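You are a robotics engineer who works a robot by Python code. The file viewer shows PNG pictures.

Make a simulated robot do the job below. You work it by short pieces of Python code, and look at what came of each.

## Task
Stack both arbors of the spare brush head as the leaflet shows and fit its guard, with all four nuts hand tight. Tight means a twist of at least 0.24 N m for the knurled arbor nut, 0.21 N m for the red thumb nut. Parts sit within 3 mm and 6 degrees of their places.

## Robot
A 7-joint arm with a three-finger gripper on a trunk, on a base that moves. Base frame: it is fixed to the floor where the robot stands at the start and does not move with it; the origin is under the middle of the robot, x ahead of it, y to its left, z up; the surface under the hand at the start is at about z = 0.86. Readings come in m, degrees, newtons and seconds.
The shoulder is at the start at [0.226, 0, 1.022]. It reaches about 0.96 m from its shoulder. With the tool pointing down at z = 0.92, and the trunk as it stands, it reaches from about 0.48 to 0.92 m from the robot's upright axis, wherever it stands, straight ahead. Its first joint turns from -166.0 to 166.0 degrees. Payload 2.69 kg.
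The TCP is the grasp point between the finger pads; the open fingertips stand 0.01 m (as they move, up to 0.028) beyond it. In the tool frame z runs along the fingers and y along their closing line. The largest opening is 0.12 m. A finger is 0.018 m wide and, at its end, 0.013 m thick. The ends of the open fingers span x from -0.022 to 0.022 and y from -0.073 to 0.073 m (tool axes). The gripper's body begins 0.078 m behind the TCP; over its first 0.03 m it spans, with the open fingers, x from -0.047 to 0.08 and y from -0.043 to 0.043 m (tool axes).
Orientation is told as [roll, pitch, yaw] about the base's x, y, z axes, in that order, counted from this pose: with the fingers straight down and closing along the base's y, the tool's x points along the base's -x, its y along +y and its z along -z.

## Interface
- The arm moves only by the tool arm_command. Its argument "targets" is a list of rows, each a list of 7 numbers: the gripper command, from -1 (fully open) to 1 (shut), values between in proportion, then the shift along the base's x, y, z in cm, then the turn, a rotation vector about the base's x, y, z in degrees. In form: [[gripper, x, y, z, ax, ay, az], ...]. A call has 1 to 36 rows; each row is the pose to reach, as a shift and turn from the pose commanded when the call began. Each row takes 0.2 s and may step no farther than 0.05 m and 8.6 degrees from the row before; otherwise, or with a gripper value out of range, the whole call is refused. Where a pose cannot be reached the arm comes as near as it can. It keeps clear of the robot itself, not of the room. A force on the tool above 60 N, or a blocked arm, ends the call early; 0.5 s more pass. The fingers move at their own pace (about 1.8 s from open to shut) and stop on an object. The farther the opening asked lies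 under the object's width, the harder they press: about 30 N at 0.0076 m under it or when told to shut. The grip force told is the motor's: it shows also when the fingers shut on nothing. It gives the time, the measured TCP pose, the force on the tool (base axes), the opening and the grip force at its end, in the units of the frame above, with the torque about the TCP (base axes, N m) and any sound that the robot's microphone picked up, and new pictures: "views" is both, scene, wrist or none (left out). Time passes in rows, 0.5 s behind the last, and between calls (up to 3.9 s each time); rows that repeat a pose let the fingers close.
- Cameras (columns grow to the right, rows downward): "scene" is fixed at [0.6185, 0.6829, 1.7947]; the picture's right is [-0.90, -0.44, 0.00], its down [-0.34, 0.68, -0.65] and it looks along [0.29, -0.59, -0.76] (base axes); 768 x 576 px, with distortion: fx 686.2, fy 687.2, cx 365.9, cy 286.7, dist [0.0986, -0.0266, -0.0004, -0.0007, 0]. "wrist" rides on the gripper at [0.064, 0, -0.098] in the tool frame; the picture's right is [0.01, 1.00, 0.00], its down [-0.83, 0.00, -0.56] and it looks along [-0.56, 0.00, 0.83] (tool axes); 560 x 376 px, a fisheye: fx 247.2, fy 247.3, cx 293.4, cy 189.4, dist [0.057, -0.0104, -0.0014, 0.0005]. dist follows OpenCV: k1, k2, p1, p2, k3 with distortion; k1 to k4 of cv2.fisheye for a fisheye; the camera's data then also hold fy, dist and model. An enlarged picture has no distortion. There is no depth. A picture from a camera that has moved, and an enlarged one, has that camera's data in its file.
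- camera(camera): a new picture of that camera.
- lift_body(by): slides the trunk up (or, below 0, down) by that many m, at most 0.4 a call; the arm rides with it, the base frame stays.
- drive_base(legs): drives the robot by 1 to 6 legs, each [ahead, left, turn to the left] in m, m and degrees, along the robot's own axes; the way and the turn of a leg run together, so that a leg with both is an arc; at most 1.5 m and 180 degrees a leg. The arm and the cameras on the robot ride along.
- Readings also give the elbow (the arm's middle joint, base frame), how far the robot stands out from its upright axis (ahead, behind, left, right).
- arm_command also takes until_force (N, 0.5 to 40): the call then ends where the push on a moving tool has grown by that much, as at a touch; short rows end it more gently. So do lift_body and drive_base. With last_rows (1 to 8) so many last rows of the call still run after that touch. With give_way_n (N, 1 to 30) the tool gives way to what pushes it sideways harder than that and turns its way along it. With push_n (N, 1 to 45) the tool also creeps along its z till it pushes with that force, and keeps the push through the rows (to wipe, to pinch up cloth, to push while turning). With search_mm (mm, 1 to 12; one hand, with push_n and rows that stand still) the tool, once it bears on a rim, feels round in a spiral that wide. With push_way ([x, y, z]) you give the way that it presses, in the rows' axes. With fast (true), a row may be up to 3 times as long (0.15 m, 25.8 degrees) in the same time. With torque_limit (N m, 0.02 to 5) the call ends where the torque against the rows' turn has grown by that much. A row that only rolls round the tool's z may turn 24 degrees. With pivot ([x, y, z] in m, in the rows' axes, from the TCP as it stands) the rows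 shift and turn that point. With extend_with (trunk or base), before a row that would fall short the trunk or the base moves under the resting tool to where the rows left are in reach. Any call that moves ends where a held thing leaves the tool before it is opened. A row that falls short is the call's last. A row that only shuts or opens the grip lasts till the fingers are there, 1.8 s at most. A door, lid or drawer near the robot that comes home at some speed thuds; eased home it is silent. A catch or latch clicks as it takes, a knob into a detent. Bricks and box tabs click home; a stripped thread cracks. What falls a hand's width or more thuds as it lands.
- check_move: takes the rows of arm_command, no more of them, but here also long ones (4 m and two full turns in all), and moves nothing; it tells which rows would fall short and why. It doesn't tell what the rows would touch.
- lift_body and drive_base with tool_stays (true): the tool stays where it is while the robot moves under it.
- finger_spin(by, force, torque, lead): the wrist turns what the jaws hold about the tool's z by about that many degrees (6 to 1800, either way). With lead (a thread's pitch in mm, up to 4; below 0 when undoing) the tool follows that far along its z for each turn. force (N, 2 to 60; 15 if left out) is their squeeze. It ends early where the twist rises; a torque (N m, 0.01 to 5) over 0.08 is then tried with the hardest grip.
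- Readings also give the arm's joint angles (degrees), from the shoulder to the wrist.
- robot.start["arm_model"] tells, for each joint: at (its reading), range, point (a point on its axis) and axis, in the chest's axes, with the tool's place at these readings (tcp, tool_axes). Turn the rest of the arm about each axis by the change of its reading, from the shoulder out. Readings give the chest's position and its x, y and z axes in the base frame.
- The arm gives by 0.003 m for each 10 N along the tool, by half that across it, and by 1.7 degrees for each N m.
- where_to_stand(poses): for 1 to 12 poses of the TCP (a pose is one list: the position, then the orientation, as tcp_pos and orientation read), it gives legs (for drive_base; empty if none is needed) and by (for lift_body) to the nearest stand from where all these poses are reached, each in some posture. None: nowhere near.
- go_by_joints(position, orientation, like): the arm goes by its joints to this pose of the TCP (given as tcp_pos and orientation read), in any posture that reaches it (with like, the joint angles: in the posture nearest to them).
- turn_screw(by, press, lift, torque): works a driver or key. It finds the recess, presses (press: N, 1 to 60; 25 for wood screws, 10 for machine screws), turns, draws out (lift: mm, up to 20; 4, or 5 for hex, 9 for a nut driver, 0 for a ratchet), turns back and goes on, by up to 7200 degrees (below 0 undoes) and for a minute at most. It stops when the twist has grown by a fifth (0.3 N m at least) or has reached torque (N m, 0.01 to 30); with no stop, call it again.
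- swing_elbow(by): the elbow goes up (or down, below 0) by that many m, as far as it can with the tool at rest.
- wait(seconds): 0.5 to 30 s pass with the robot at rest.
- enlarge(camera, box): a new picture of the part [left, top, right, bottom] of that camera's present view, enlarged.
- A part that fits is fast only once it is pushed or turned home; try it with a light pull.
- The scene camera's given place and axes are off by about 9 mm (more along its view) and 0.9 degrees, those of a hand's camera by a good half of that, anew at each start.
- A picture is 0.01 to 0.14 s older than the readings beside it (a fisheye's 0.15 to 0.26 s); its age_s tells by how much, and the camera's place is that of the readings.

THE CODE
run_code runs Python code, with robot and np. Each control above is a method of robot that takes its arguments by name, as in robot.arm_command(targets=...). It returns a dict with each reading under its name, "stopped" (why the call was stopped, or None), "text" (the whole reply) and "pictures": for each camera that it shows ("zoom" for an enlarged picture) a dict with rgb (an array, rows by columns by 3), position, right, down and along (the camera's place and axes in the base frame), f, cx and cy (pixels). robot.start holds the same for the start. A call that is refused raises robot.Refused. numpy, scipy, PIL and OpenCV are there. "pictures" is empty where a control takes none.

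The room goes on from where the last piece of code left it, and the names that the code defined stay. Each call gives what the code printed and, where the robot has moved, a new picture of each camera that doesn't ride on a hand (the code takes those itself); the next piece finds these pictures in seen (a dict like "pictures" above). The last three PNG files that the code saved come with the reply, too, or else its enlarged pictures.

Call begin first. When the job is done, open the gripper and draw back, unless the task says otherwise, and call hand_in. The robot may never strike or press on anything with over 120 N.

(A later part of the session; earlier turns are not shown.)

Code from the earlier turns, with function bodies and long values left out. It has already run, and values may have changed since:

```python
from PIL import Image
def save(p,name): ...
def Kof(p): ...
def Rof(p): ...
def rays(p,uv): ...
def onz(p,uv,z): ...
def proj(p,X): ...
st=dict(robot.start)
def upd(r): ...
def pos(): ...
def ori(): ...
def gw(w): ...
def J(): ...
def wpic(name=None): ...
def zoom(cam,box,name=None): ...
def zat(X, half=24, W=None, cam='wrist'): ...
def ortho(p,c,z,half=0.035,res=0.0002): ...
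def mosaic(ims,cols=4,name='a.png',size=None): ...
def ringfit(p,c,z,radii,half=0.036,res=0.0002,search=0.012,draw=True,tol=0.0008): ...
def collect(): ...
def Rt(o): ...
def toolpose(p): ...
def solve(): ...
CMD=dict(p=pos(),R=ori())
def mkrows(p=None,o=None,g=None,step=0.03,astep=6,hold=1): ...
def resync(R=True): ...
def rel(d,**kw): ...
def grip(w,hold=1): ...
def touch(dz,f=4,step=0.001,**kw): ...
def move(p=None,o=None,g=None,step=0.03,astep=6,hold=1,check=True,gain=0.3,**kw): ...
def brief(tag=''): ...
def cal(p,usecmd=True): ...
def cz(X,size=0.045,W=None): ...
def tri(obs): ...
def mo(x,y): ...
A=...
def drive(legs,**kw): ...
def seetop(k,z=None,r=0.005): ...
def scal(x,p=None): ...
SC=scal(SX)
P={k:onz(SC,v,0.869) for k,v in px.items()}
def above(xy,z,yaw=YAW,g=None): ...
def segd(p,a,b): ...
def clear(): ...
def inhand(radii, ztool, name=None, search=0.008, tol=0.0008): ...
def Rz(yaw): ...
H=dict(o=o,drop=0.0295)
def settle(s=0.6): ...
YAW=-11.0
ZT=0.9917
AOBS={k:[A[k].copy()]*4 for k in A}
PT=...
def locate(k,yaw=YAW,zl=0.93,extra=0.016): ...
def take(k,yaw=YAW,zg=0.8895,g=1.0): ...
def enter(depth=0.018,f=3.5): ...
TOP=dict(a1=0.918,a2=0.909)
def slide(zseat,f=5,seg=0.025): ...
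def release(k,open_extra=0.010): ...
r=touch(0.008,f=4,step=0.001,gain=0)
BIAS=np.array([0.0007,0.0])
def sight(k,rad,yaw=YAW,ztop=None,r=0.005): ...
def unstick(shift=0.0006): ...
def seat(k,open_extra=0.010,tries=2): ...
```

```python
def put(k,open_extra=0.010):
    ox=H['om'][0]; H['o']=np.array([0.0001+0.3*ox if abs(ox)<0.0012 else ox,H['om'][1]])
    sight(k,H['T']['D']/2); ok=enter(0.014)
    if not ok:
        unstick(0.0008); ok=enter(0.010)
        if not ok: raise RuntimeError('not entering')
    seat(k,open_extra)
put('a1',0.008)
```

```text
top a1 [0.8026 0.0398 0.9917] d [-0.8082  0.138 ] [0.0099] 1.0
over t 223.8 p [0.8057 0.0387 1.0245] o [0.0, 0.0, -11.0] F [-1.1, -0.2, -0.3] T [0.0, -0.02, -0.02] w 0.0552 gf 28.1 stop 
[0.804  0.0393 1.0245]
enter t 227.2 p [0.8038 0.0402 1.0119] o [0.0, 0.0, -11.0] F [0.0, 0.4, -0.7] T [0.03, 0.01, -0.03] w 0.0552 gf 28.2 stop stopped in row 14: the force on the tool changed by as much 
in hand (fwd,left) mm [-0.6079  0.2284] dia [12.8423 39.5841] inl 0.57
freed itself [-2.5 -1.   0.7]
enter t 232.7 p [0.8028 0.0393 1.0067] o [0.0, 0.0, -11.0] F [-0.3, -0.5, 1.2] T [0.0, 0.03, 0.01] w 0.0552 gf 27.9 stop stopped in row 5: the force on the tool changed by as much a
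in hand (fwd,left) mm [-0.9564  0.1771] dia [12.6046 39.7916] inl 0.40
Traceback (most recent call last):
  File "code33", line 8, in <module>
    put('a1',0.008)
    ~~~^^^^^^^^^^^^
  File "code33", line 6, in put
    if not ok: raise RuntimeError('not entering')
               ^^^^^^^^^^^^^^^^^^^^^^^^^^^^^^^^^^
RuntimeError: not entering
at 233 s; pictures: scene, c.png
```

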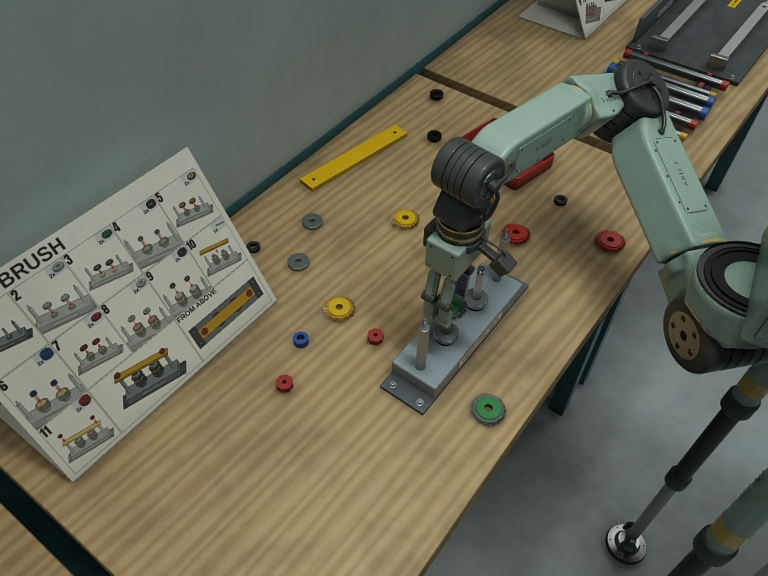

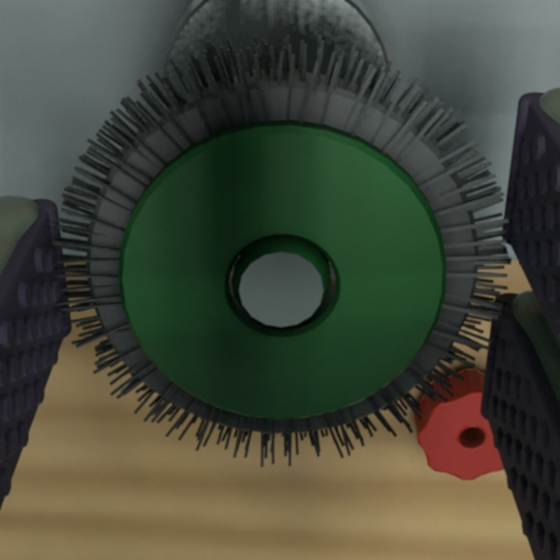

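```python
rel([0,0,0.0015],gain=0,hold=0); rel([-0.0007,-0.0002,0],gain=0,hold=0); settle(1); brief()
def unstick(shift=0.0006):
    rel([0,0,0.001],gain=0,hold=0); settle(1.0); F0=np.array(st['force']); T0=np.array(st['wrist_torque'])
    if np.linalg.norm(F0[:2])>1.5:
        print('side force',F0); rel([*(F0[:2]/np.linalg.norm(F0[:2])*shift),0],gain=0); return
    rel([0,0,-0.0035],gain=0,hold=0,step=0.001); settle(1.0); F=np.array(st['force'])-F0; T=np.array(st['wrist_torque'])-T0
    if F[2]<2:
        print('freed itself',F)
        if np.linalg.norm(F[:2])>1.2: rel([*(F[:2]/np.linalg.norm(F[:2])*shift),0],gain=0)
        return
    rz=-H['drop']; c=np.array([(rz*F[0]-T[1])/F[2],(T[0]+rz*F[1])/F[2]])
    d=c/np.linalg.norm(c); print('F',F,'T',T,'contact mm',c*1e3)
    rel([0,0,0.004],gain=0,hold=0); rel([*(d*shift),0],gain=0,hold=1)
touch(0.008,f=4,step=0.001,gain=0); brief()
seat('a1',0.008)
```

```text
t 235.3 p [0.8038 0.0402 1.0063] o [0.0, 0.0, -11.0] F [-1.6, 0.3, -0.5] T [0.01, 0.02, 0.0] w 0.0552 gf 28.2 stop 
 t 236.8 p [0.8033 0.0392 1.0068] o [0.0, 0.0, -11.0] F [0.5, 0.3, -1.1] T [0.07, 0.01, 0.03] w 0.0552 gf 28.4 stop stopped in row 5: the force on the tool changed by as much a
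 slide t 237.8 p [0.8032 0.0392 1.0067] o [0.0, 0.0, -11.0] F [0.8, 1.4, 0.4] T [-0.01, 0.01, 0.03] w 0.0552 gf 28.2 stop stopped in row 2: the force on the tool changed by as much a
seat off by mm 59.8 True underside z 0.9778 [0.8033 0.0391 1.0067]
F [ 0.  -0.3  6.2] T [0.02 0.05 0.03] contact mm [-8.0645  4.6218]
 slide t 244.7 p [0.8031 0.0393 1.0057] o [0.0, 0.0, -11.0] F [-1.3, 0.5, -0.7] T [0.01, -0.02, -0.02] w 0.0552 gf 28.2 stop stopped in row 3: the force on the tool changed by as much a
seat off by mm 58.9 True underside z 0.9769 [0.8028 0.0394 1.0057]
freed itself [ 0.1  0.5 -1.4]
 slide t 252.0 p [0.8039 0.0395 0.9735] o [0.0, 0.0, -11.0] F [-0.3, 0.1, -0.8] T [0.02, 0.03, 0.02] w 0.0552 gf 28.5 stop 
 slide t 254.0 p [0.8043 0.038  0.9519] o [0.0, 0.0, -11.0] F [-0.5, 0.1, -0.3] T [0.01, 0.01, -0.01] w 0.0552 gf 28.5 stop 
 slide t 256.6 p [0.8037 0.0386 0.9467] o [0.0, 0.0, -11.0] F [1.4, 0.5, 0.5] T [-0.01, -0.01, -0.02] w 0.0552 gf 28.4 stop stopped in row 11: the force on the tool changed by as much 
seat off by mm -0.1 True underside z 0.9179 [0.8028 0.0394 0.9467]
clear t 262.6 p [0.8039 0.0394 1.0497] o [0.0, 0.0, -11.0] F [0.8, -0.4, 1.3] T [0.0, 0.01, 0.0] w 0.0629 gf 0.1 stop 
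{'a1': np.float64(0.9298500000000001), 'a2': np.float64(0.917185)}
at 263 s; pictures: scene, c.png
```

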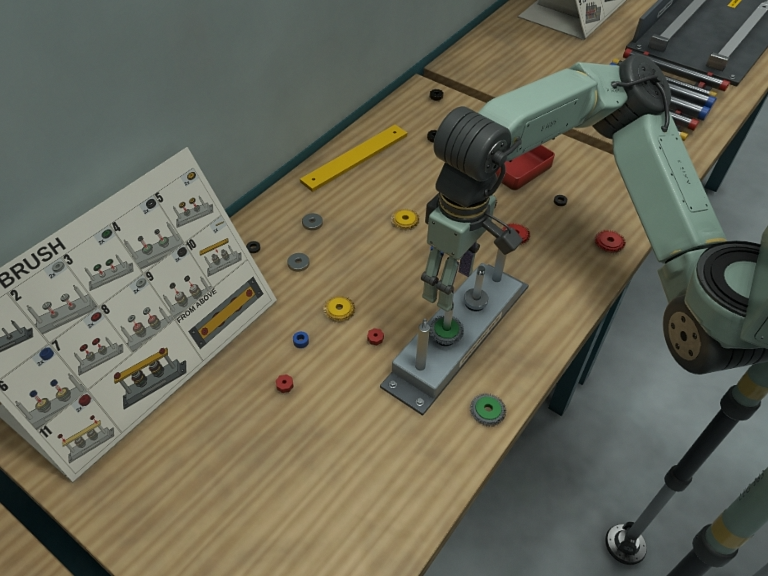

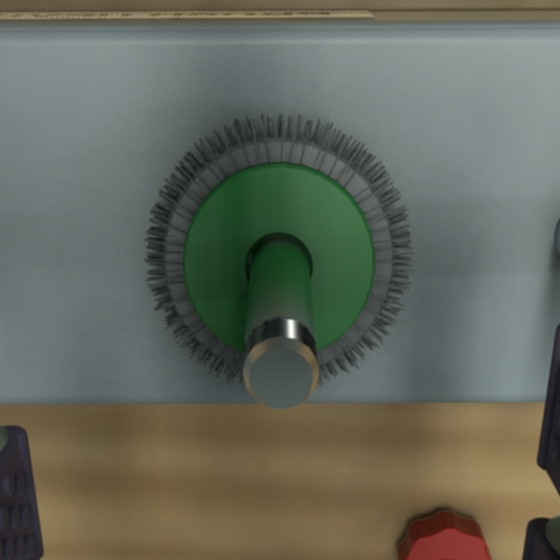

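```python
BIAS=np.array([0.0003,0.0])
def put(k,open_extra=0.010):
    ox=H['om'][0]; H['o']=np.array([0.0001+0.5*ox if abs(ox)<0.0012 else ox,H['om'][1]])
    sight(k,H['T']['D']/2); ok=enter(0.014)
    if not ok and CMD['p'][2]-H['drop']>ZT-0.004:
        unstick(0.0008); ok=enter(0.010)
        if not ok and CMD['p'][2]-H['drop']>ZT-0.004: raise RuntimeError('not entering')
    seat(k,open_extra,tries=3)
locate('g2'); J(); im=take('g2'); put('a2',0.008)
```

```text
arm axis to pins 0.149 elbow [ 0.7212 -0.2554  1.1526]
g2 [0.6978 0.1111 0.872 ] d [-2.2527  3.3813] dia [13.222  39.9865] inl 0.69
J [40.7, 109.0, -69.6, 135.8, -62.4, 89.8, -70.5] elbow [0.7212, -0.2554, 1.1526] base [0.2202, -0.058, -0.2] chest [0.3471, -0.0605, 1.0226]
arm axis to pins 0.127 elbow [ 0.7296 -0.247   1.1423]
gripped t 270.3 p [0.697  0.1115 0.8881] o [-0.1, 0.0, -11.0] F [0.6, -0.2, 1.1] T [-0.01, 0.0, -0.01] w 0.0539 gf 29.5 stop 
lifted t 271.9 p [0.6981 0.1112 0.9179] o [-0.1, 0.0, -11.0] F [-0.1, -0.2, 0.5] T [-0.02, 0.01, -0.02] w 0.0539 gf 29.3 stop 
in hand (fwd,left) mm [1.6803 0.1068] dia [12.8661 39.7496] inl 0.57
top a2 [ 0.7853 -0.049   0.9917] d [-1.0229 -0.409 ] [0.0099] 0.93
over t 277.9 p [ 0.7849 -0.0495  1.0241] o [-0.1, -0.1, -11.1] F [0.2, -0.1, -0.3] T [-0.02, -0.02, 0.0] w 0.0539 gf 29.1 stop 
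[ 0.7845 -0.0488  1.0242]
enter t 280.9 p [ 0.7838 -0.0489  1.0098] o [-0.1, 0.0, -11.0] F [-1.0, 0.6, -0.6] T [-0.01, 0.02, 0.0] w 0.0539 gf 29.2 stop 
in hand (fwd,left) mm [1.6605 0.1047] dia [12.8259 39.7833] inl 0.52
 slide t 283.7 p [ 0.7829 -0.0486  0.9852] o [-0.1, 0.0, -11.0] F [-0.5, 0.2, -0.5] T [0.03, 0.04, 0.0] w 0.0539 gf 28.8 stop 
 slide t 285.8 p [ 0.7852 -0.0489  0.96  ] o [-0.1, 0.0, -11.0] F [-0.6, -0.2, -0.9] T [0.0, -0.02, -0.02] w 0.0539 gf 29.3 stop 
 slide t 287.0 p [ 0.7838 -0.0485  0.95  ] o [-0.1, 0.0, -11.0] F [0.0, 0.4, 0.0] T [0.0, -0.03, -0.01] w 0.0539 gf 29.3 stop 
 slide t 289.4 p [ 0.7838 -0.0482  0.9451] o [-0.1, 0.0, -11.0] F [0.3, -0.3, 0.1] T [-0.02, 0.0, 0.02] w 0.0539 gf 28.7 stop stopped in row 10: the force on the tool changed by as much 
seat off by mm -0.6 True underside z 0.9165 [ 0.7845 -0.0488  0.9451]
clear t 295.7 p [ 0.7852 -0.049   1.0496] o [-0.1, 0.0, -11.0] F [-0.1, 0.0, -0.6] T [-0.01, -0.02, -0.01] w 0.0623 gf 0.1 stop 
{'a1': np.float64(0.9298500000000001), 'a2': np.float64(0.92854)}
at 296 s; pictures: scene, a.png, b.png, c.png
```

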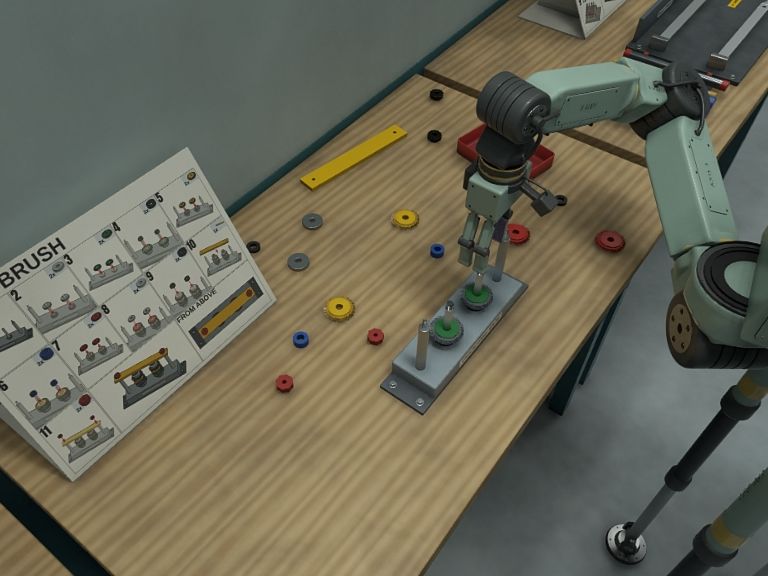

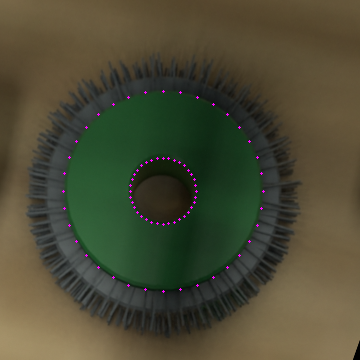

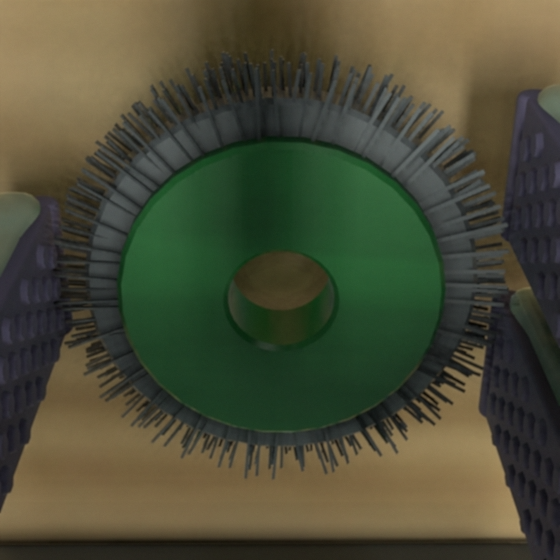

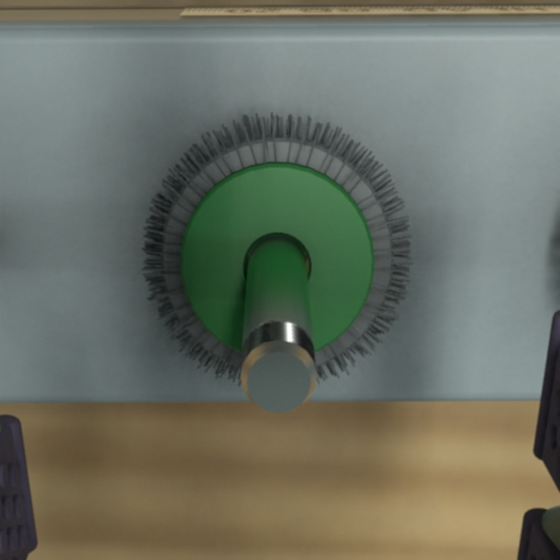

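```python
def put(k,open_extra=0.010):
    H['o']=np.array(H['om'])
    sight(k,H['T']['D']/2); ok=enter(0.014)
    if not ok and CMD['p'][2]-H['drop']>ZT-0.004:
        unstick(0.0008); ok=enter(0.010)
        if not ok and CMD['p'][2]-H['drop']>ZT-0.004: raise RuntimeError('not entering')
    seat(k,open_extra,tries=3)
locate('k2',yaw=-25,extra=0.02); J()
```

```text
arm axis to pins 0.320 elbow [ 0.3859 -0.405   1.1049]
k2 [ 0.7398 -0.402   0.868 ] d [1.8731 0.2141] dia [13.6157 25.7516] inl 0.56
J [106.1, 101.5, -76.2, 109.8, -74.4, 98.7, -148.7] elbow [0.3859, -0.405, 1.1049] base [0.2202, -0.058, -0.2] chest [0.3468, -0.0589, 1.0219]
at 301 s; pictures: scene, a.png
```

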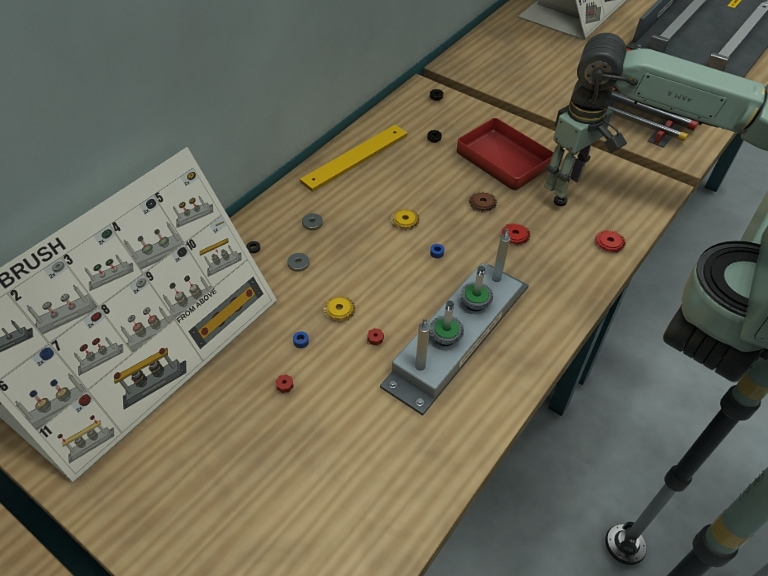

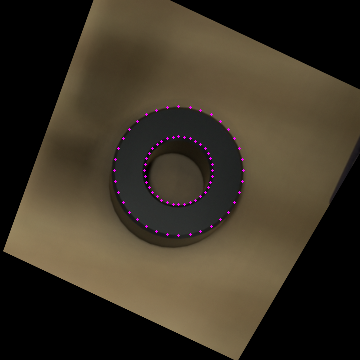

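```python
PT['k']['radii']=[0.0069,0.0128]; PT['b']['radii']=[0.0069,0.0128]
im=take('k2',yaw=-25); Image.fromarray(im).save('a.png')
```

```text
arm axis to pins 0.305 elbow [ 0.3793 -0.4124  1.0851]
gripped t 304.3 p [ 0.7389 -0.4024  0.89  ] o [0.1, -0.1, -25.0] F [0.9, 0.0, -0.3] T [-0.01, -0.04, 0.0] w 0.0245 gf 29.6 stop 
lifted t 305.9 p [ 0.7387 -0.4032  0.9191] o [0.1, -0.1, -25.0] F [-0.2, -0.8, 0.2] T [0.0, -0.01, -0.02] w 0.0245 gf 30.0 stop 
in hand (fwd,left) mm [0.2408 0.5089] dia [13.1428 26.4946] inl 0.68
at 306 s; pictures: scene, b.png, a.png
```

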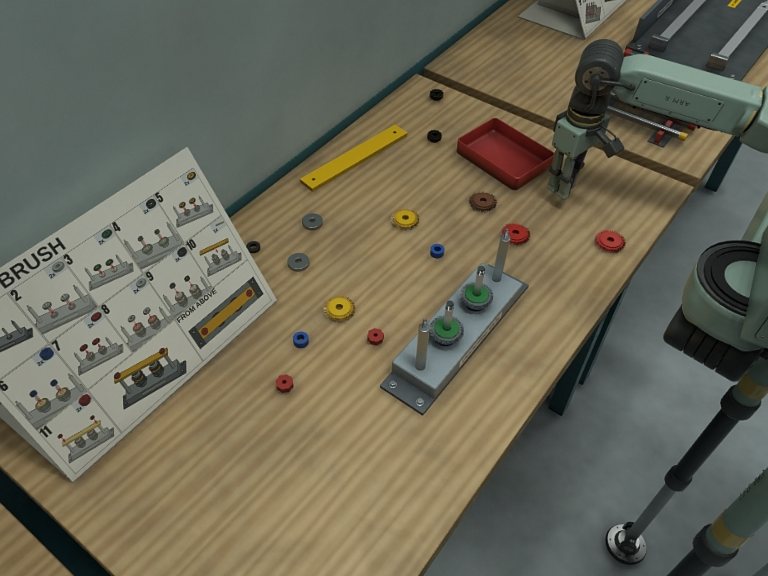

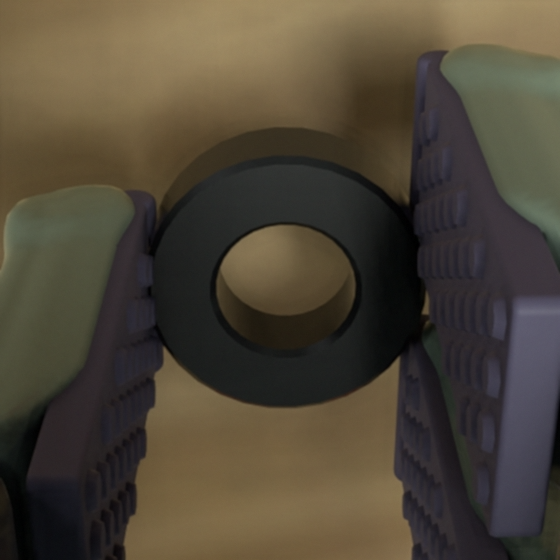

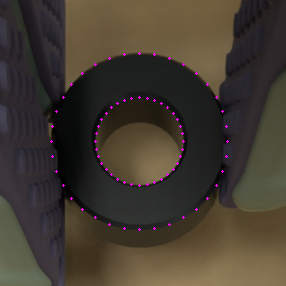

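```python
put('a2',0.010)
```

```text
top a2 [ 0.7851 -0.049   0.9917] d [-1.1682 -0.4337] [0.0099] 0.94
over t 312.2 p [ 0.7858 -0.0491  1.0263] o [0.3, 0.2, -11.0] F [-0.1, 0.0, 0.5] T [0.03, 0.01, -0.02] w 0.0245 gf 30.4 stop 
[ 0.7856 -0.0493  1.0256]
enter t 314.7 p [ 0.7857 -0.0496  1.0187] o [-0.3, -0.3, -11.1] F [-0.1, 0.8, 1.2] T [-0.02, -0.04, -0.02] w 0.0245 gf 30.2 stop stopped in row 10: the force on the tool changed by as much 
in hand (fwd,left) mm [0.7035 0.6872] dia [13.986 25.891] inl 0.40
freed itself [ 1.8 -1.3  0.9]
enter t 321.6 p [ 0.7878 -0.0498  1.0055] o [-0.3, -0.3, -11.1] F [1.2, -0.2, 0.9] T [0.0, 0.0, -0.01] w 0.0245 gf 29.7 stop 
in hand (fwd,left) mm [0.7269 0.6698] dia [14.0074 25.7628] inl 0.35
 slide t 323.1 p [ 0.7881 -0.0499  1.005 ] o [-0.3, -0.3, -11.1] F [0.7, -0.2, 0.5] T [0.0, 0.0, 0.02] w 0.0245 gf 29.7 stop stopped in row 3: the force on the tool changed by as much a
seat off by mm 46.6 True underside z 0.9752 [ 0.7863 -0.0498  1.005 ]
freed itself [-0.4  0.2  0.5]
 slide t 330.2 p [ 0.7855 -0.0491  0.9739] o [-0.2, -0.3, -11.1] F [1.8, 1.9, 0.2] T [0.05, -0.08, -0.02] w 0.0245 gf 29.8 stop 
 slide t 331.6 p [ 0.7866 -0.0498  0.963 ] o [-0.3, -0.3, -11.1] F [-0.2, -0.1, 0.5] T [-0.01, 0.02, 0.02] w 0.0245 gf 29.8 stop 
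 slide t 334.7 p [ 0.7863 -0.0499  0.9572] o [-0.3, -0.3, -11.1] F [-0.1, -0.8, 0.9] T [-0.02, 0.0, 0.02] w 0.0245 gf 29.8 stop stopped in row 13: the force on the tool changed by as much 
seat off by mm -1.2 True underside z 0.9274 [ 0.7866 -0.0495  0.9572]
clear t 340.4 p [ 0.7862 -0.0502  1.0499] o [-0.3, -0.3, -11.1] F [-0.1, 0.8, 0.1] T [0.0, 0.01, -0.01] w 0.0363 gf 0.0 stop 
{'a1': np.float64(0.9298500000000001), 'a2': np.float64(0.9353750000000001)}
at 340 s; pictures: scene, c.png
```

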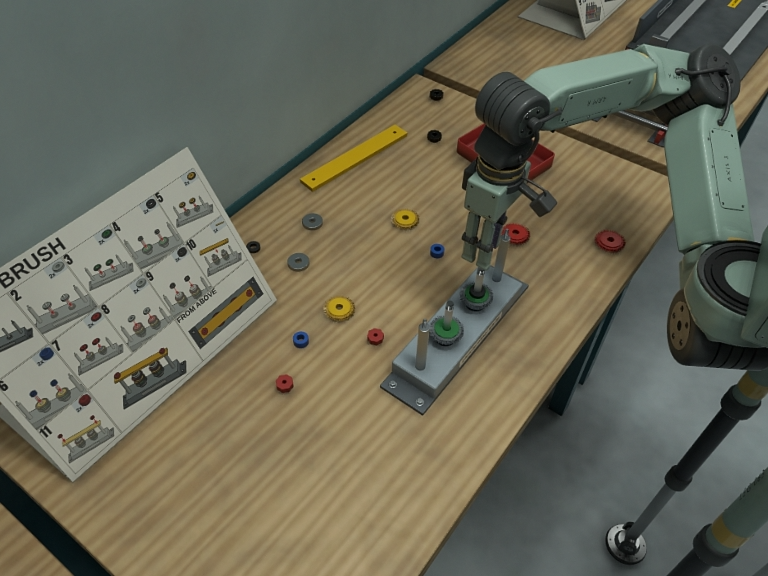

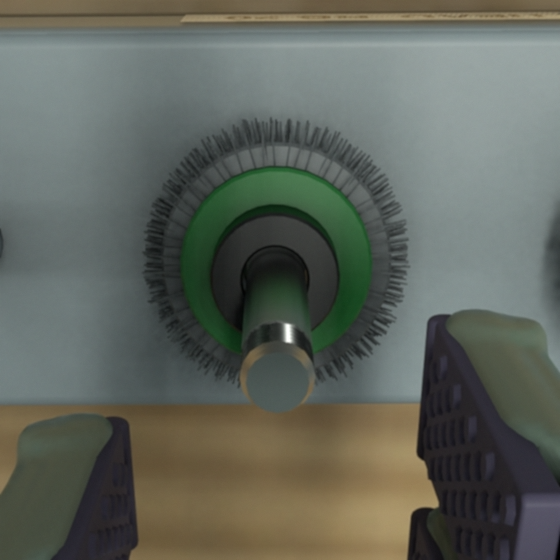

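```python
A['a1']=np.array([0.8033,0.0397]); A['a2']=np.array([0.7866,-0.049]); BIAS=np.array([0.0,0.0])
def sight(k,rad,yaw=YAW,ztop=None,r=0.005):
    ztop=ztop or ZT
    xy=A[k]+Rz(yaw)@[rad+0.004,0]
    above(xy,ztop+H['drop']+0.022,yaw); settle()
    C,inl,im=seetop(k,ztop,r)
    if inl<0.6 or np.linalg.norm(C[:2]-A[k])>0.003: Image.fromarray(im).save('a.png'); raise RuntimeError('top not seen')
    tgt=0.3*(C[:2]+[0.0009,0])+0.7*A[k]
    xy=tgt-Rz(yaw)@H['o']
    move([*xy,ztop+H['drop']+0.004],[0,0,yaw],step=0.01,gain=0.15); brief('over'); print(CMD['p'])
    return im
c0=onz(SC,(276.5,301),0.86); c1=onz(SC,(72,481),0.86); e=(c1-c0)/np.linalg.norm(c1-c0); print(c0,c1,e)
d=rays(SC,(188,147.5))[0]; t=((c0-SC['position'])@e)/(d@e); print('top corner',SC['position']+t*d, 'k1 from side plane',(P['k1']-c0)@e)
print('table back edge',onz(SC,(420,73),0.86),onz(SC,(235,214),0.86))
grip(0.10)
above([1.06,-0.06],1.03); settle(); J(); W=wpic('a.png')
save(cz([1.2,0.0,0.92],0.12),'b.png')
u=proj(SC,pos()+[0,0,0.14]); z=zoom('scene',[u[0]-110,max(0,u[1]-110),u[0]+110,u[1]+110],'c.png')
```

```text
[1.1085 0.0693 0.86  ] [1.1915 0.4818 0.86  ] [0.1973 0.9803 0.    ]
top corner [1.255  0.0397 1.1227] k1 from side plane -0.06554820937641291
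table back edge [ 1.173  -0.6965  0.86  ] [ 1.298  -0.0831  0.86  ]
J [32.1, 112.1, -84.7, 59.5, -73.0, 105.3, -137.7] elbow [0.7471, -0.2076, 1.1599] base [0.2202, -0.058, -0.2] chest [0.3473, -0.0593, 1.0237]
at 346 s; pictures: scene, a.png, b.png, c.png
```

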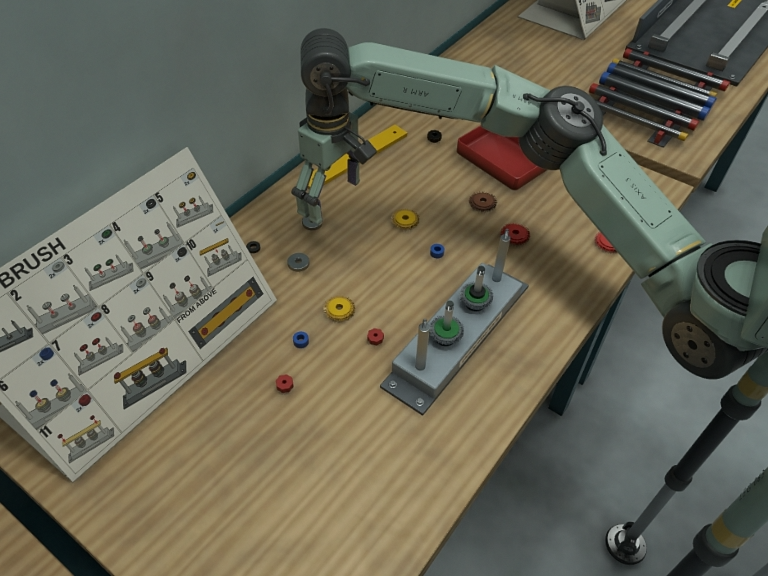

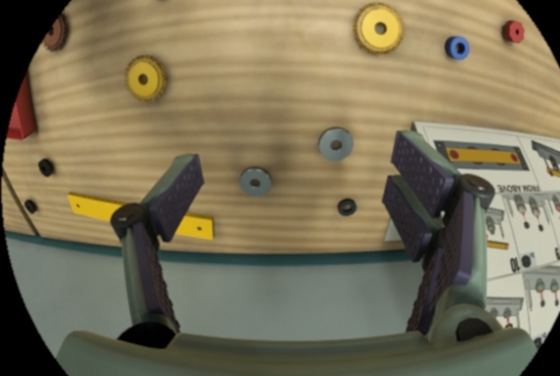

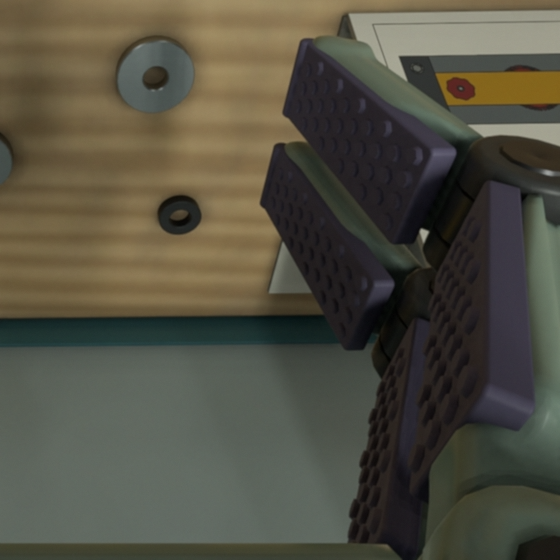

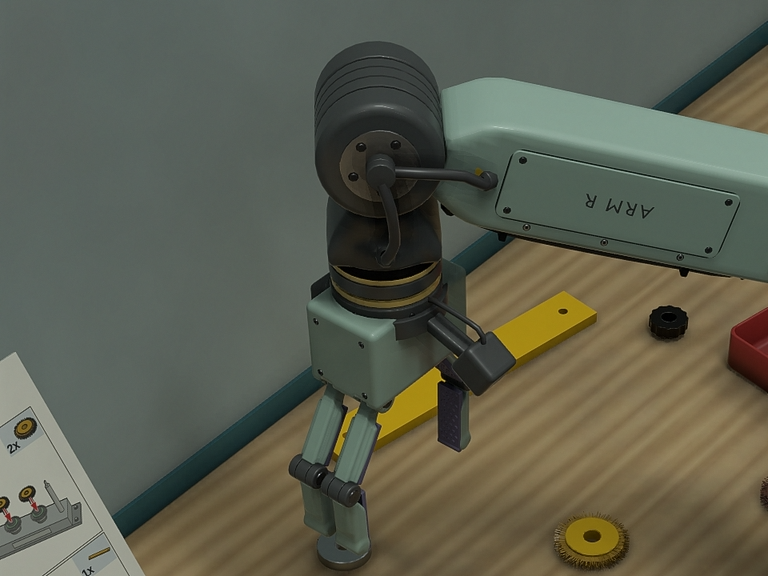

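```python
above([0.78,-0.25],1.075,yaw=-100); move([0.72,-0.25,1.075],[0,0,-170]); settle(); J(); W=cal(wpic('a.png'))
save(cz([0.35,-0.08,0.6],0.3),'b.png')
zoom('scene',[560,220,768,576],'c.png')
```

```text
J [100.8, 111.8, -54.9, 116.2, -53.2, 108.4, 18.6] elbow [0.4093, -0.3875, 1.1767] base [0.2202, -0.058, -0.2] chest [0.3465, -0.0601, 1.025]
at 353 s; pictures: scene, a.png, b.png, c.png
```

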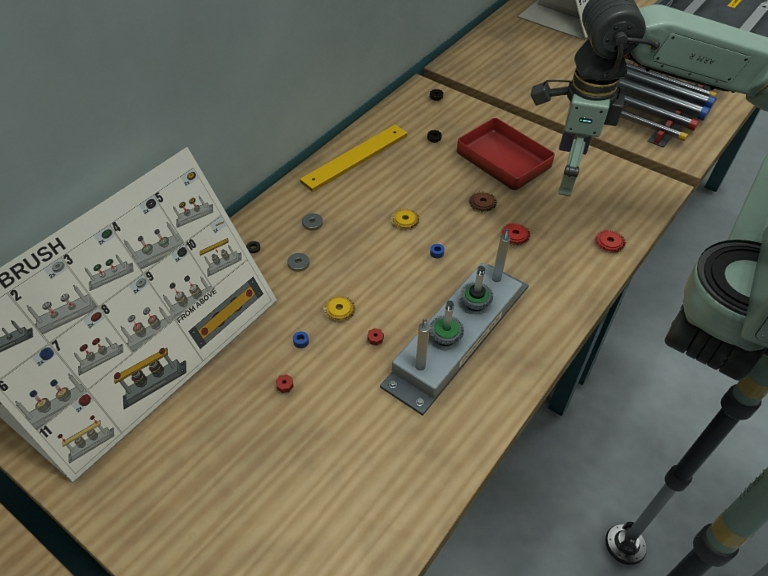

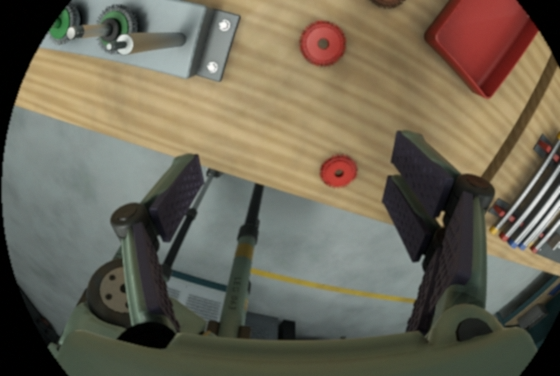

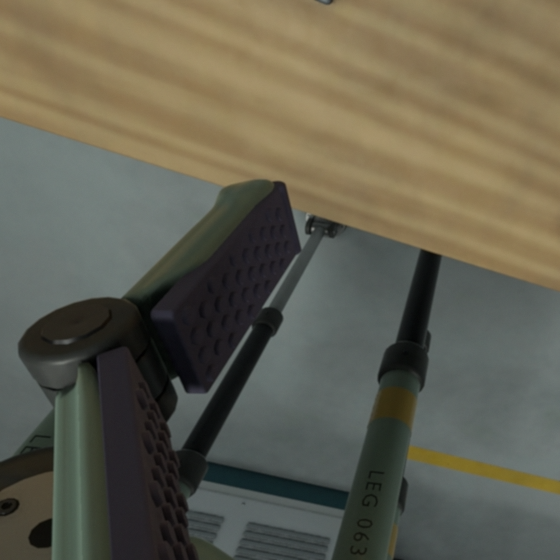

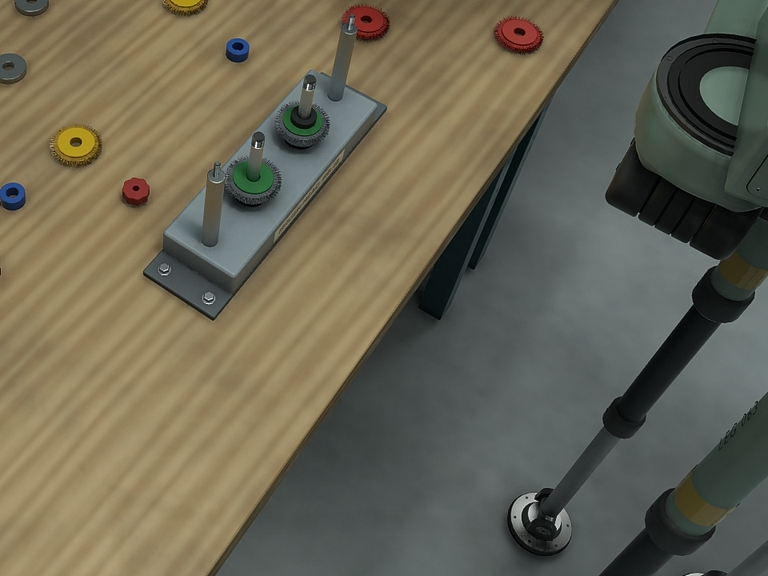

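```python
def plane(p,a,b):
    n=np.cross(*rays(p,[a,b])); return n,n@p['position']
for nm,sa,wa in [('right leg',[(627,545),(752,380)],[(259,186),(230,335)]),('other',[(703,576),(768,484)],[(214,173),(166,277)])]:
    n1,d1=plane(SC,*sa); n2,d2=plane(W,*wa)
    for z in (0,0.5,0.86):
        print(nm,z,np.linalg.solve(np.array([n1,n2,[0,0,1]]),[d1,d2,z])[:2]-[0.2202,-0.058])
print('edge',onz(SC,(650,258),0.86),onz(SC,(420,576),0.86))
print(robot.where_to_stand(poses=[[1.213,-0.019,0.889,0,0,-11],[1.213,-0.05,1.0,0,0,-11]])['text'])
```

```text
right leg 0 [ 0.1084 -0.1449]
right leg 0.5 [ 0.1097 -0.1442]
right leg 0.86 [ 0.1107 -0.1437]
other 0 [0.0069 0.0693]
other 0.5 [0.0434 0.0471]
other 0.86 [0.0697 0.0311]
edge [ 0.5477 -0.3288  0.86  ] [0.6938 0.3801 0.86  ]
legs: [[0.225, 0.0, 0.0]]
by: 0.0
at 353 s; pictures: scene
```

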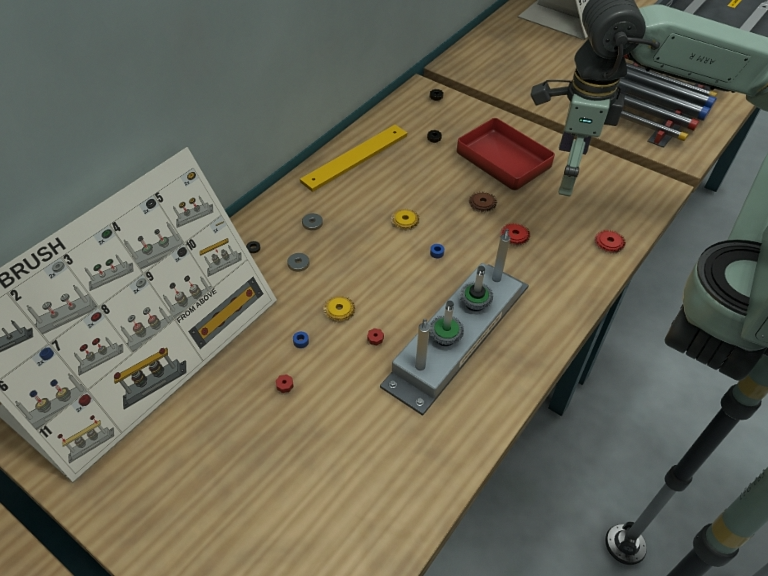

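```python
move([0.76,-0.2,1.075],[0,0,-25],astep=8)
drive([[0.14,-0.13,0]])
above([1.17,-0.07],0.96,g=gw(0.044)); settle(); J(); clear()
c=np.r_[P['k1'][:2],0.868]; z=cz(c,0.03); C,rr,inl,im=ringfit(z,c,c[2],PT['k']['radii'],search=0.008); print(C,rr*2,inl); Image.fromarray(im).save('a.png'); wpic('b.png')
print(robot.check_move(targets=mkrows([C[0],C[1],0.889]))['text'])
```

```text
drive t 359.6 p [ 0.8994 -0.3304  1.0742] o [-0.1, 0.1, -25.0] F [-0.3, -0.1, 0.3] T [-0.01, -0.01, 0.04] w 0.1006 gf 0.0 stop 
J [88.3, 111.0, -55.3, 114.5, -54.4, 109.7, -115.7] elbow [0.6267, -0.5179, 1.1672] base [0.3593, -0.1921, -0.3] chest [0.4858, -0.1898, 1.0222]
J [26.4, 110.0, -89.3, 72.6, -71.2, 96.6, -120.9] elbow [0.9064, -0.3117, 1.1451] base [0.3598, -0.1924, -0.3] chest [0.4866, -0.1895, 1.0196]
arm axis to pins 0.143 elbow [ 0.9064 -0.3117  1.1451]
[ 1.2149 -0.0253  0.868 ] [0.0135 0.0248] 0.18055555555555555
every row is in reach
at 364 s; pictures: scene, a.png, b.png
```

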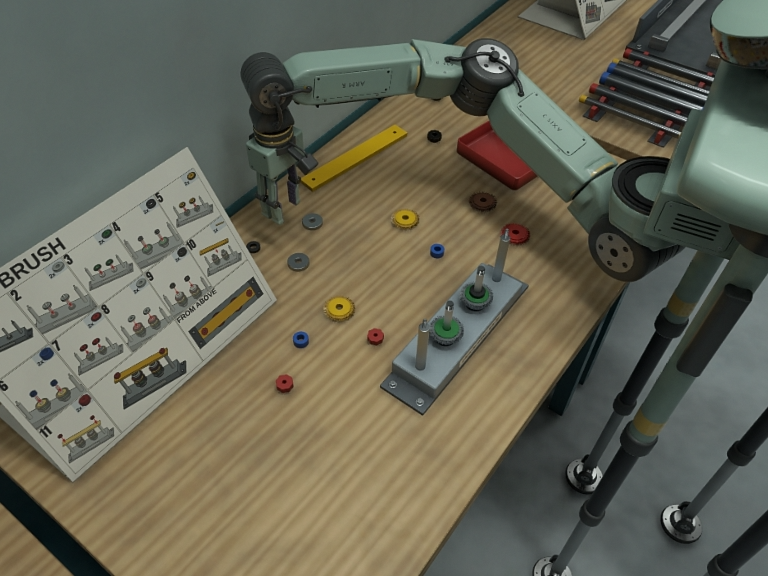

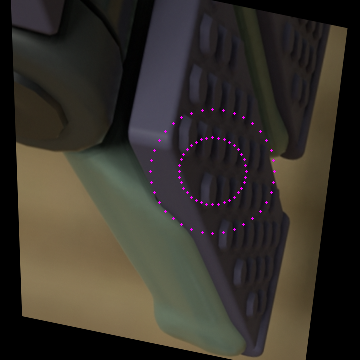

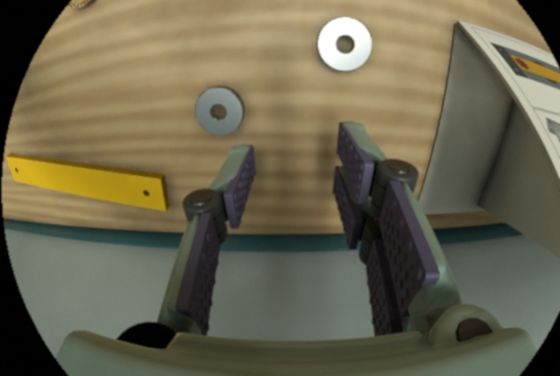

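```python
r=move([1.208,-0.028,0.93],until_force=4); settle(); brief(); J()
z=cz(c,0.03); C,rr,inl,im=ringfit(z,c,c[2],PT['k']['radii'],search=0.008); print(C,rr*2,inl); Image.fromarray(im).save('a.png'); wpic('b.png')
zoom('scene',[140,50,340,280],'c.png')
```

```text
t 367.5 p [ 1.2085 -0.0287  0.9303] o [-0.2, 0.0, -11.6] F [0.5, -0.6, -0.5] T [-0.03, 0.01, 0.0] w 0.0443 gf 0.1 stop 
J [15.9, 106.4, -93.0, 59.7, -74.4, 95.8, -124.2] elbow [0.9291, -0.2532, 1.1189] base [0.3597, -0.1924, -0.3] chest [0.4865, -0.1895, 1.0196]
[ 1.2137 -0.0186  0.868 ] [0.0129 0.0264] 0.7569444444444444
at 368 s; pictures: scene, a.png, b.png, c.png
```

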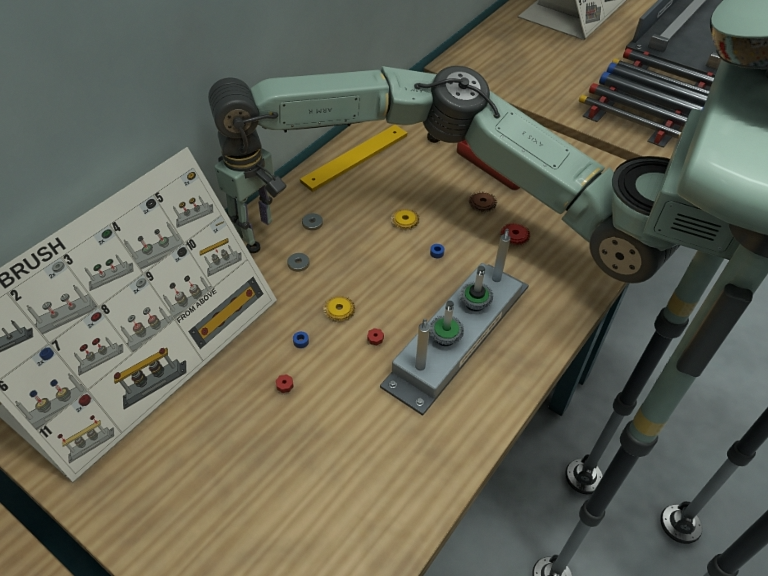

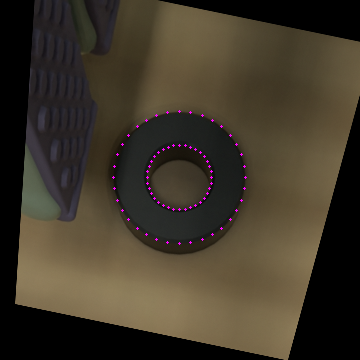

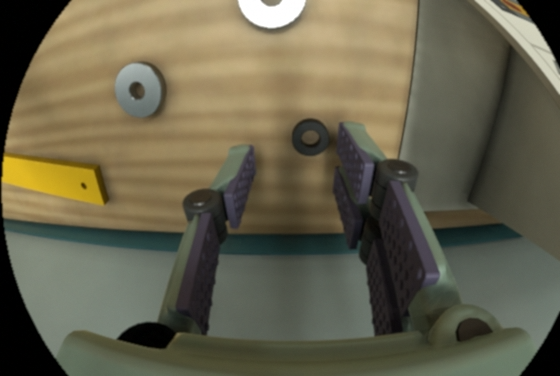

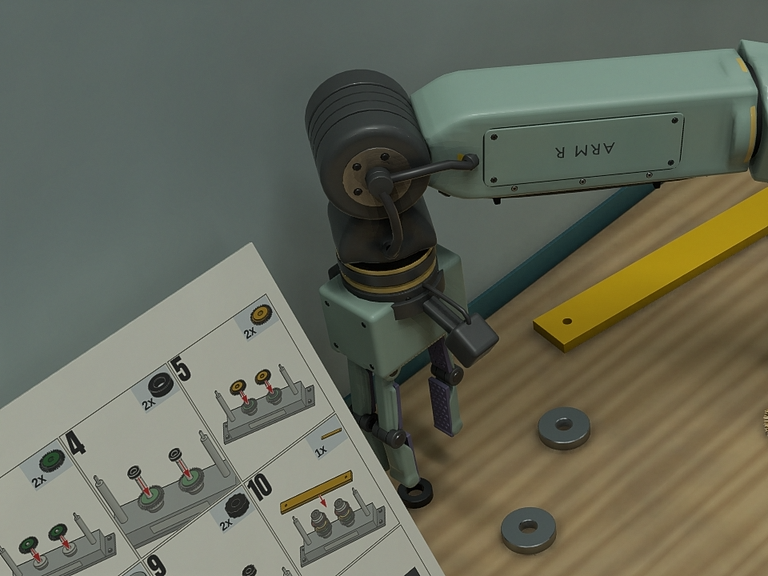

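```python
P['k1']=C
move([C[0],C[1]-0.0004,0.915],[0,0,YAW],until_force=4); brief()
im=take('k1')
move([1.15,-0.07,0.95]); move([1.0,-0.1,1.075])
drive([[-0.14,0.13,0]])
put('a1',0.010)
```

```text
t 368.8 p [ 1.2133 -0.0184  0.9148] o [-0.2, 0.0, -11.0] F [0.1, -1.0, 0.2] T [-0.03, 0.0, -0.02] w 0.0443 gf 0.0 stop 
arm axis to pins 0.108 elbow [ 0.9348 -0.2474  1.0997]
gripped t 372.2 p [ 1.213  -0.02    0.8894] o [0.2, 0.3, -11.2] F [-0.6, 0.3, 0.7] T [-0.02, -0.02, -0.03] w 0.0253 gf 29.8 stop 
lifted t 374.1 p [ 1.2149 -0.0178  0.9207] o [0.2, 0.3, -11.2] F [-0.4, 0.3, -0.5] T [-0.01, 0.02, 0.04] w 0.0253 gf 30.0 stop 
in hand (fwd,left) mm [-0.4058  0.208 ] dia [13.1095 26.4216] inl 0.65
drive t 379.2 p [0.8609 0.0281 1.075 ] o [0.1, 0.2, -11.1] F [-0.1, -0.1, -0.6] T [0.02, -0.03, 0.02] w 0.0253 gf 30.1 stop 
J [46.8, 117.5, -66.9, 100.7, -57.4, 104.8, -104.9] elbow [0.6835, -0.2697, 1.1992] base [0.2221, -0.0633, -0.1] chest [0.3458, -0.0615, 1.0212]
top a1 [0.8025 0.0397 0.9917] d [-0.8064 -0.0117] [0.0099] 0.96
over t 382.6 p [0.8026 0.0394 1.0252] o [0.1, 0.2, -11.2] F [-0.8, -0.3, 0.6] T [0.02, -0.03, -0.03] w 0.0253 gf 29.7 stop 
[0.8035 0.0394 1.0252]
enter t 385.0 p [0.803  0.0402 1.0181] o [0.1, 0.2, -11.1] F [-0.6, -0.6, -0.5] T [0.0, -0.03, -0.02] w 0.0254 gf 30.5 stop stopped in row 9: the force on the tool changed by as much a
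in hand (fwd,left) mm [-0.4581  0.1919] dia [13.1779 26.6625] inl 0.63
F [-0.7 -1.9  2.9] T [0.   0.03 0.03] contact mm [-3.2326 19.3047]
enter t 391.8 p [0.8036 0.0393 1.0138] o [0.1, 0.2, -11.1] F [0.5, -1.0, -1.1] T [0.01, 0.0, 0.0] w 0.0244 gf 30.0 stop stopped in row 7: the force on the tool changed by as much a
in hand (fwd,left) mm [0.4175 0.5471] dia [14.1853 26.1677] inl 0.43
 slide t 394.8 p [0.8047 0.0386 0.9916] o [0.0, 0.1, -11.2] F [0.7, -2.9, 1.2] T [-0.08, -0.02, 0.03] w 0.0244 gf 29.4 stop 
 slide t 397.3 p [0.8047 0.0393 0.9654] o [0.0, 0.2, -11.2] F [2.7, -3.0, 1.6] T [-0.09, -0.03, 0.04] w 0.0244 gf 29.5 stop 
 slide t 401.3 p [0.8044 0.0387 0.9565] o [0.1, 0.2, -11.1] F [0.1, -0.3, 1.0] T [0.0, 0.01, 0.0] w 0.0244 gf 29.6 stop stopped in row 15: the force on the tool changed by as much 
seat off by mm -2.8 True underside z 0.9270 [0.8042 0.0387 0.9565]
clear t 406.6 p [0.8032 0.039  1.0504] o [-0.3, -0.2, -11.0] F [1.1, 0.3, -0.1] T [0.0, -0.01, -0.01] w 0.0363 gf 0.0 stop 
{'a1': np.float64(0.9350350000000001), 'a2': np.float64(0.9353750000000001)}
at 407 s; pictures: scene, b.png, c.png
```

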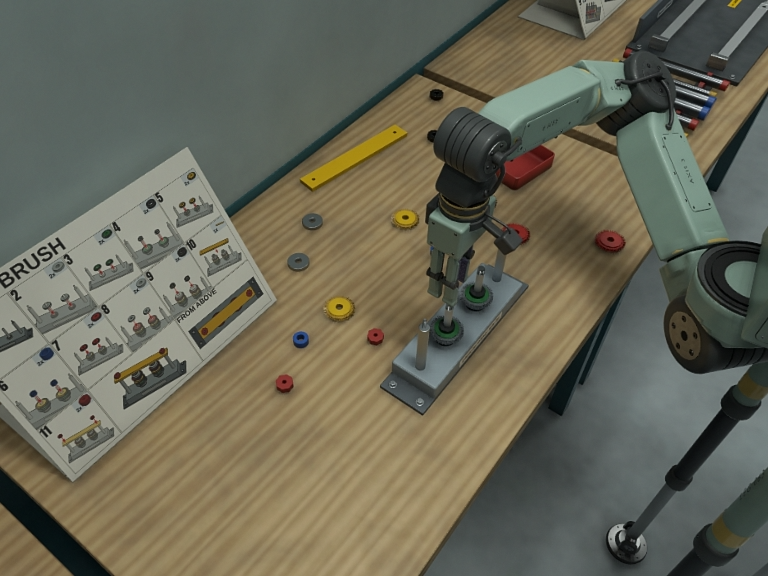

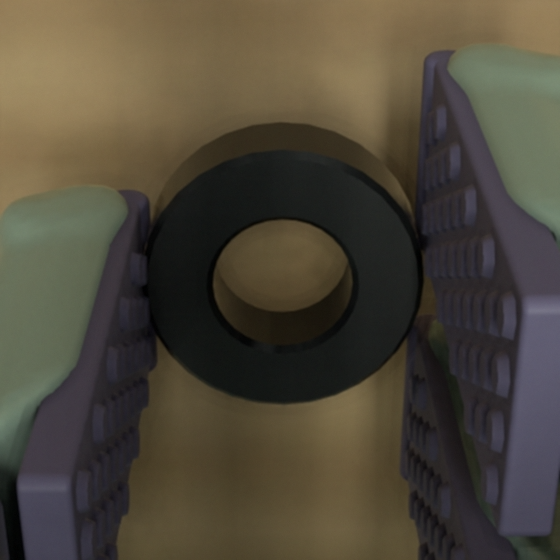

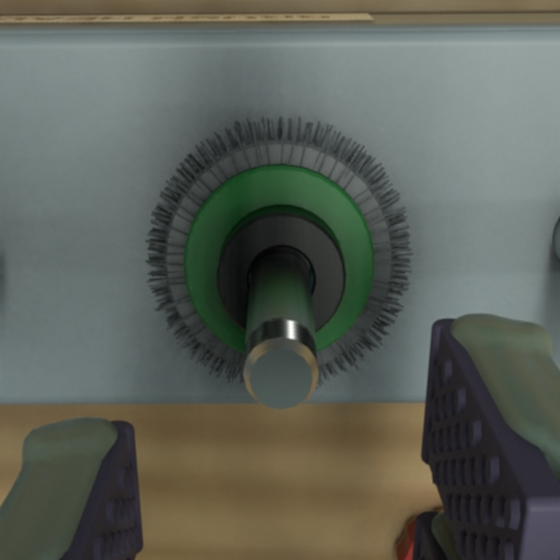

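```python
A['a1']=np.array([0.8035,0.0393]); A['a2']=np.array([0.7866,-0.0492]); TOP=dict(a1=0.936,a2=0.936)
def unstick(shift=0.0006):
    rel([0,0,0.001],gain=0,hold=0); settle(1.0); F0=np.array(st['force']); T0=np.array(st['wrist_torque'])
    if np.linalg.norm(F0[:2])>1.5:
        print('side force',F0); rel([*(F0[:2]/np.linalg.norm(F0[:2])*shift),0],gain=0); return
    rel([0,0,-0.003],gain=0,hold=0,step=0.001); settle(1.0); F=np.array(st['force'])-F0; T=np.array(st['wrist_torque'])-T0
    Fa=np.array(st['force'])
    if F[2]<2 or np.linalg.norm(Fa[:2])>1.2:
        print('side/free',Fa)
        if np.linalg.norm(Fa[:2])>1.0: rel([*(Fa[:2]/np.linalg.norm(Fa[:2])*shift),0.001],gain=0)
        return
    rz=-H['drop']; c=np.array([(rz*F[0]-T[1])/F[2],(T[0]+rz*F[1])/F[2]])
    d=c/np.linalg.norm(c); print('F',F,'T',T,'contact mm',c*1e3)
    rel([0,0,0.004],gain=0,hold=0); rel([*(d*shift),0],gain=0,hold=1)
locate('y2'); im=take('y2'); put('a1',0.008)
```

```text
arm axis to pins 0.126 elbow [ 0.7556 -0.2259  1.1205]
y2 [0.9983 0.0394 0.872 ] d [-1.4532  1.7558] dia [12.7261 39.2774] inl 0.98
arm axis to pins 0.104 elbow [ 0.7547 -0.2295  1.0977]
gripped t 414.5 p [0.9985 0.0391 0.8883] o [0.1, 0.1, -10.7] F [-0.3, 0.8, 1.2] T [-0.01, 0.01, 0.02] w 0.0545 gf 29.1 stop 
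lifted t 416.0 p [0.9977 0.0394 0.92  ] o [0.1, 0.1, -10.7] F [0.2, -1.2, -0.3] T [-0.02, -0.02, -0.01] w 0.0545 gf 29.2 stop 
in hand (fwd,left) mm [-0.1504  0.1725] dia [12.8249 39.4948] inl 0.62
top a1 [0.8026 0.0392 0.9917] d [-0.9097 -0.0823] [0.0099] 1.0
over t 422.0 p [0.8038 0.0395 1.0248] o [0.1, 0.0, -11.2] F [0.2, 0.4, -0.7] T [-0.03, 0.0, 0.0] w 0.0545 gf 29.4 stop 
[0.8036 0.0391 1.0245]
enter t 424.2 p [0.8039 0.0395 1.0184] o [0.0, 0.0, -11.2] F [-0.4, 0.0, -0.3] T [0.02, 0.03, 0.01] w 0.0545 gf 29.2 stop stopped in row 9: the force on the tool changed by as much a
in hand (fwd,left) mm [-0.142   0.1193] dia [12.7844 39.4401] inl 0.72
side/free [-1.2  0.7 -0.5]
enter t 430.9 p [0.8033 0.0394 1.0071] o [0.0, 0.0, -11.2] F [-0.9, -0.4, -0.2] T [0.01, -0.03, -0.02] w 0.0545 gf 29.2 stop 
in hand (fwd,left) mm [-0.1551  0.2046] dia [13.0489 39.2594] inl 0.52
 slide t 433.6 p [0.804  0.0385 0.9818] o [0.0, -0.1, -11.2] F [-0.2, -0.2, -1.1] T [0.0, -0.01, 0.0] w 0.0545 gf 28.7 stop 
 slide t 435.1 p [0.8037 0.0391 0.9685] o [0.0, 0.0, -11.2] F [0.0, 0.3, 0.4] T [-0.01, 0.0, 0.03] w 0.0545 gf 28.9 stop 
 slide t 437.6 p [0.8025 0.0405 0.9632] o [0.0, -0.1, -11.2] F [-0.9, 0.1, 0.1] T [0.0, -0.02, 0.01] w 0.0545 gf 28.4 stop stopped in row 10: the force on the tool changed by as much 
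seat off by mm -1.6 True underside z 0.9345 [0.8029 0.0395 0.9632]
clear t 443.0 p [0.8032 0.0393 1.0507] o [0.0, -0.1, -11.2] F [-0.1, 0.1, 0.4] T [0.0, 0.03, -0.01] w 0.0627 gf 0.2 stop 
{'a1': np.float64(0.94645), 'a2': 0.936}
at 443 s; pictures: scene, a.png, b.png, c.png
```

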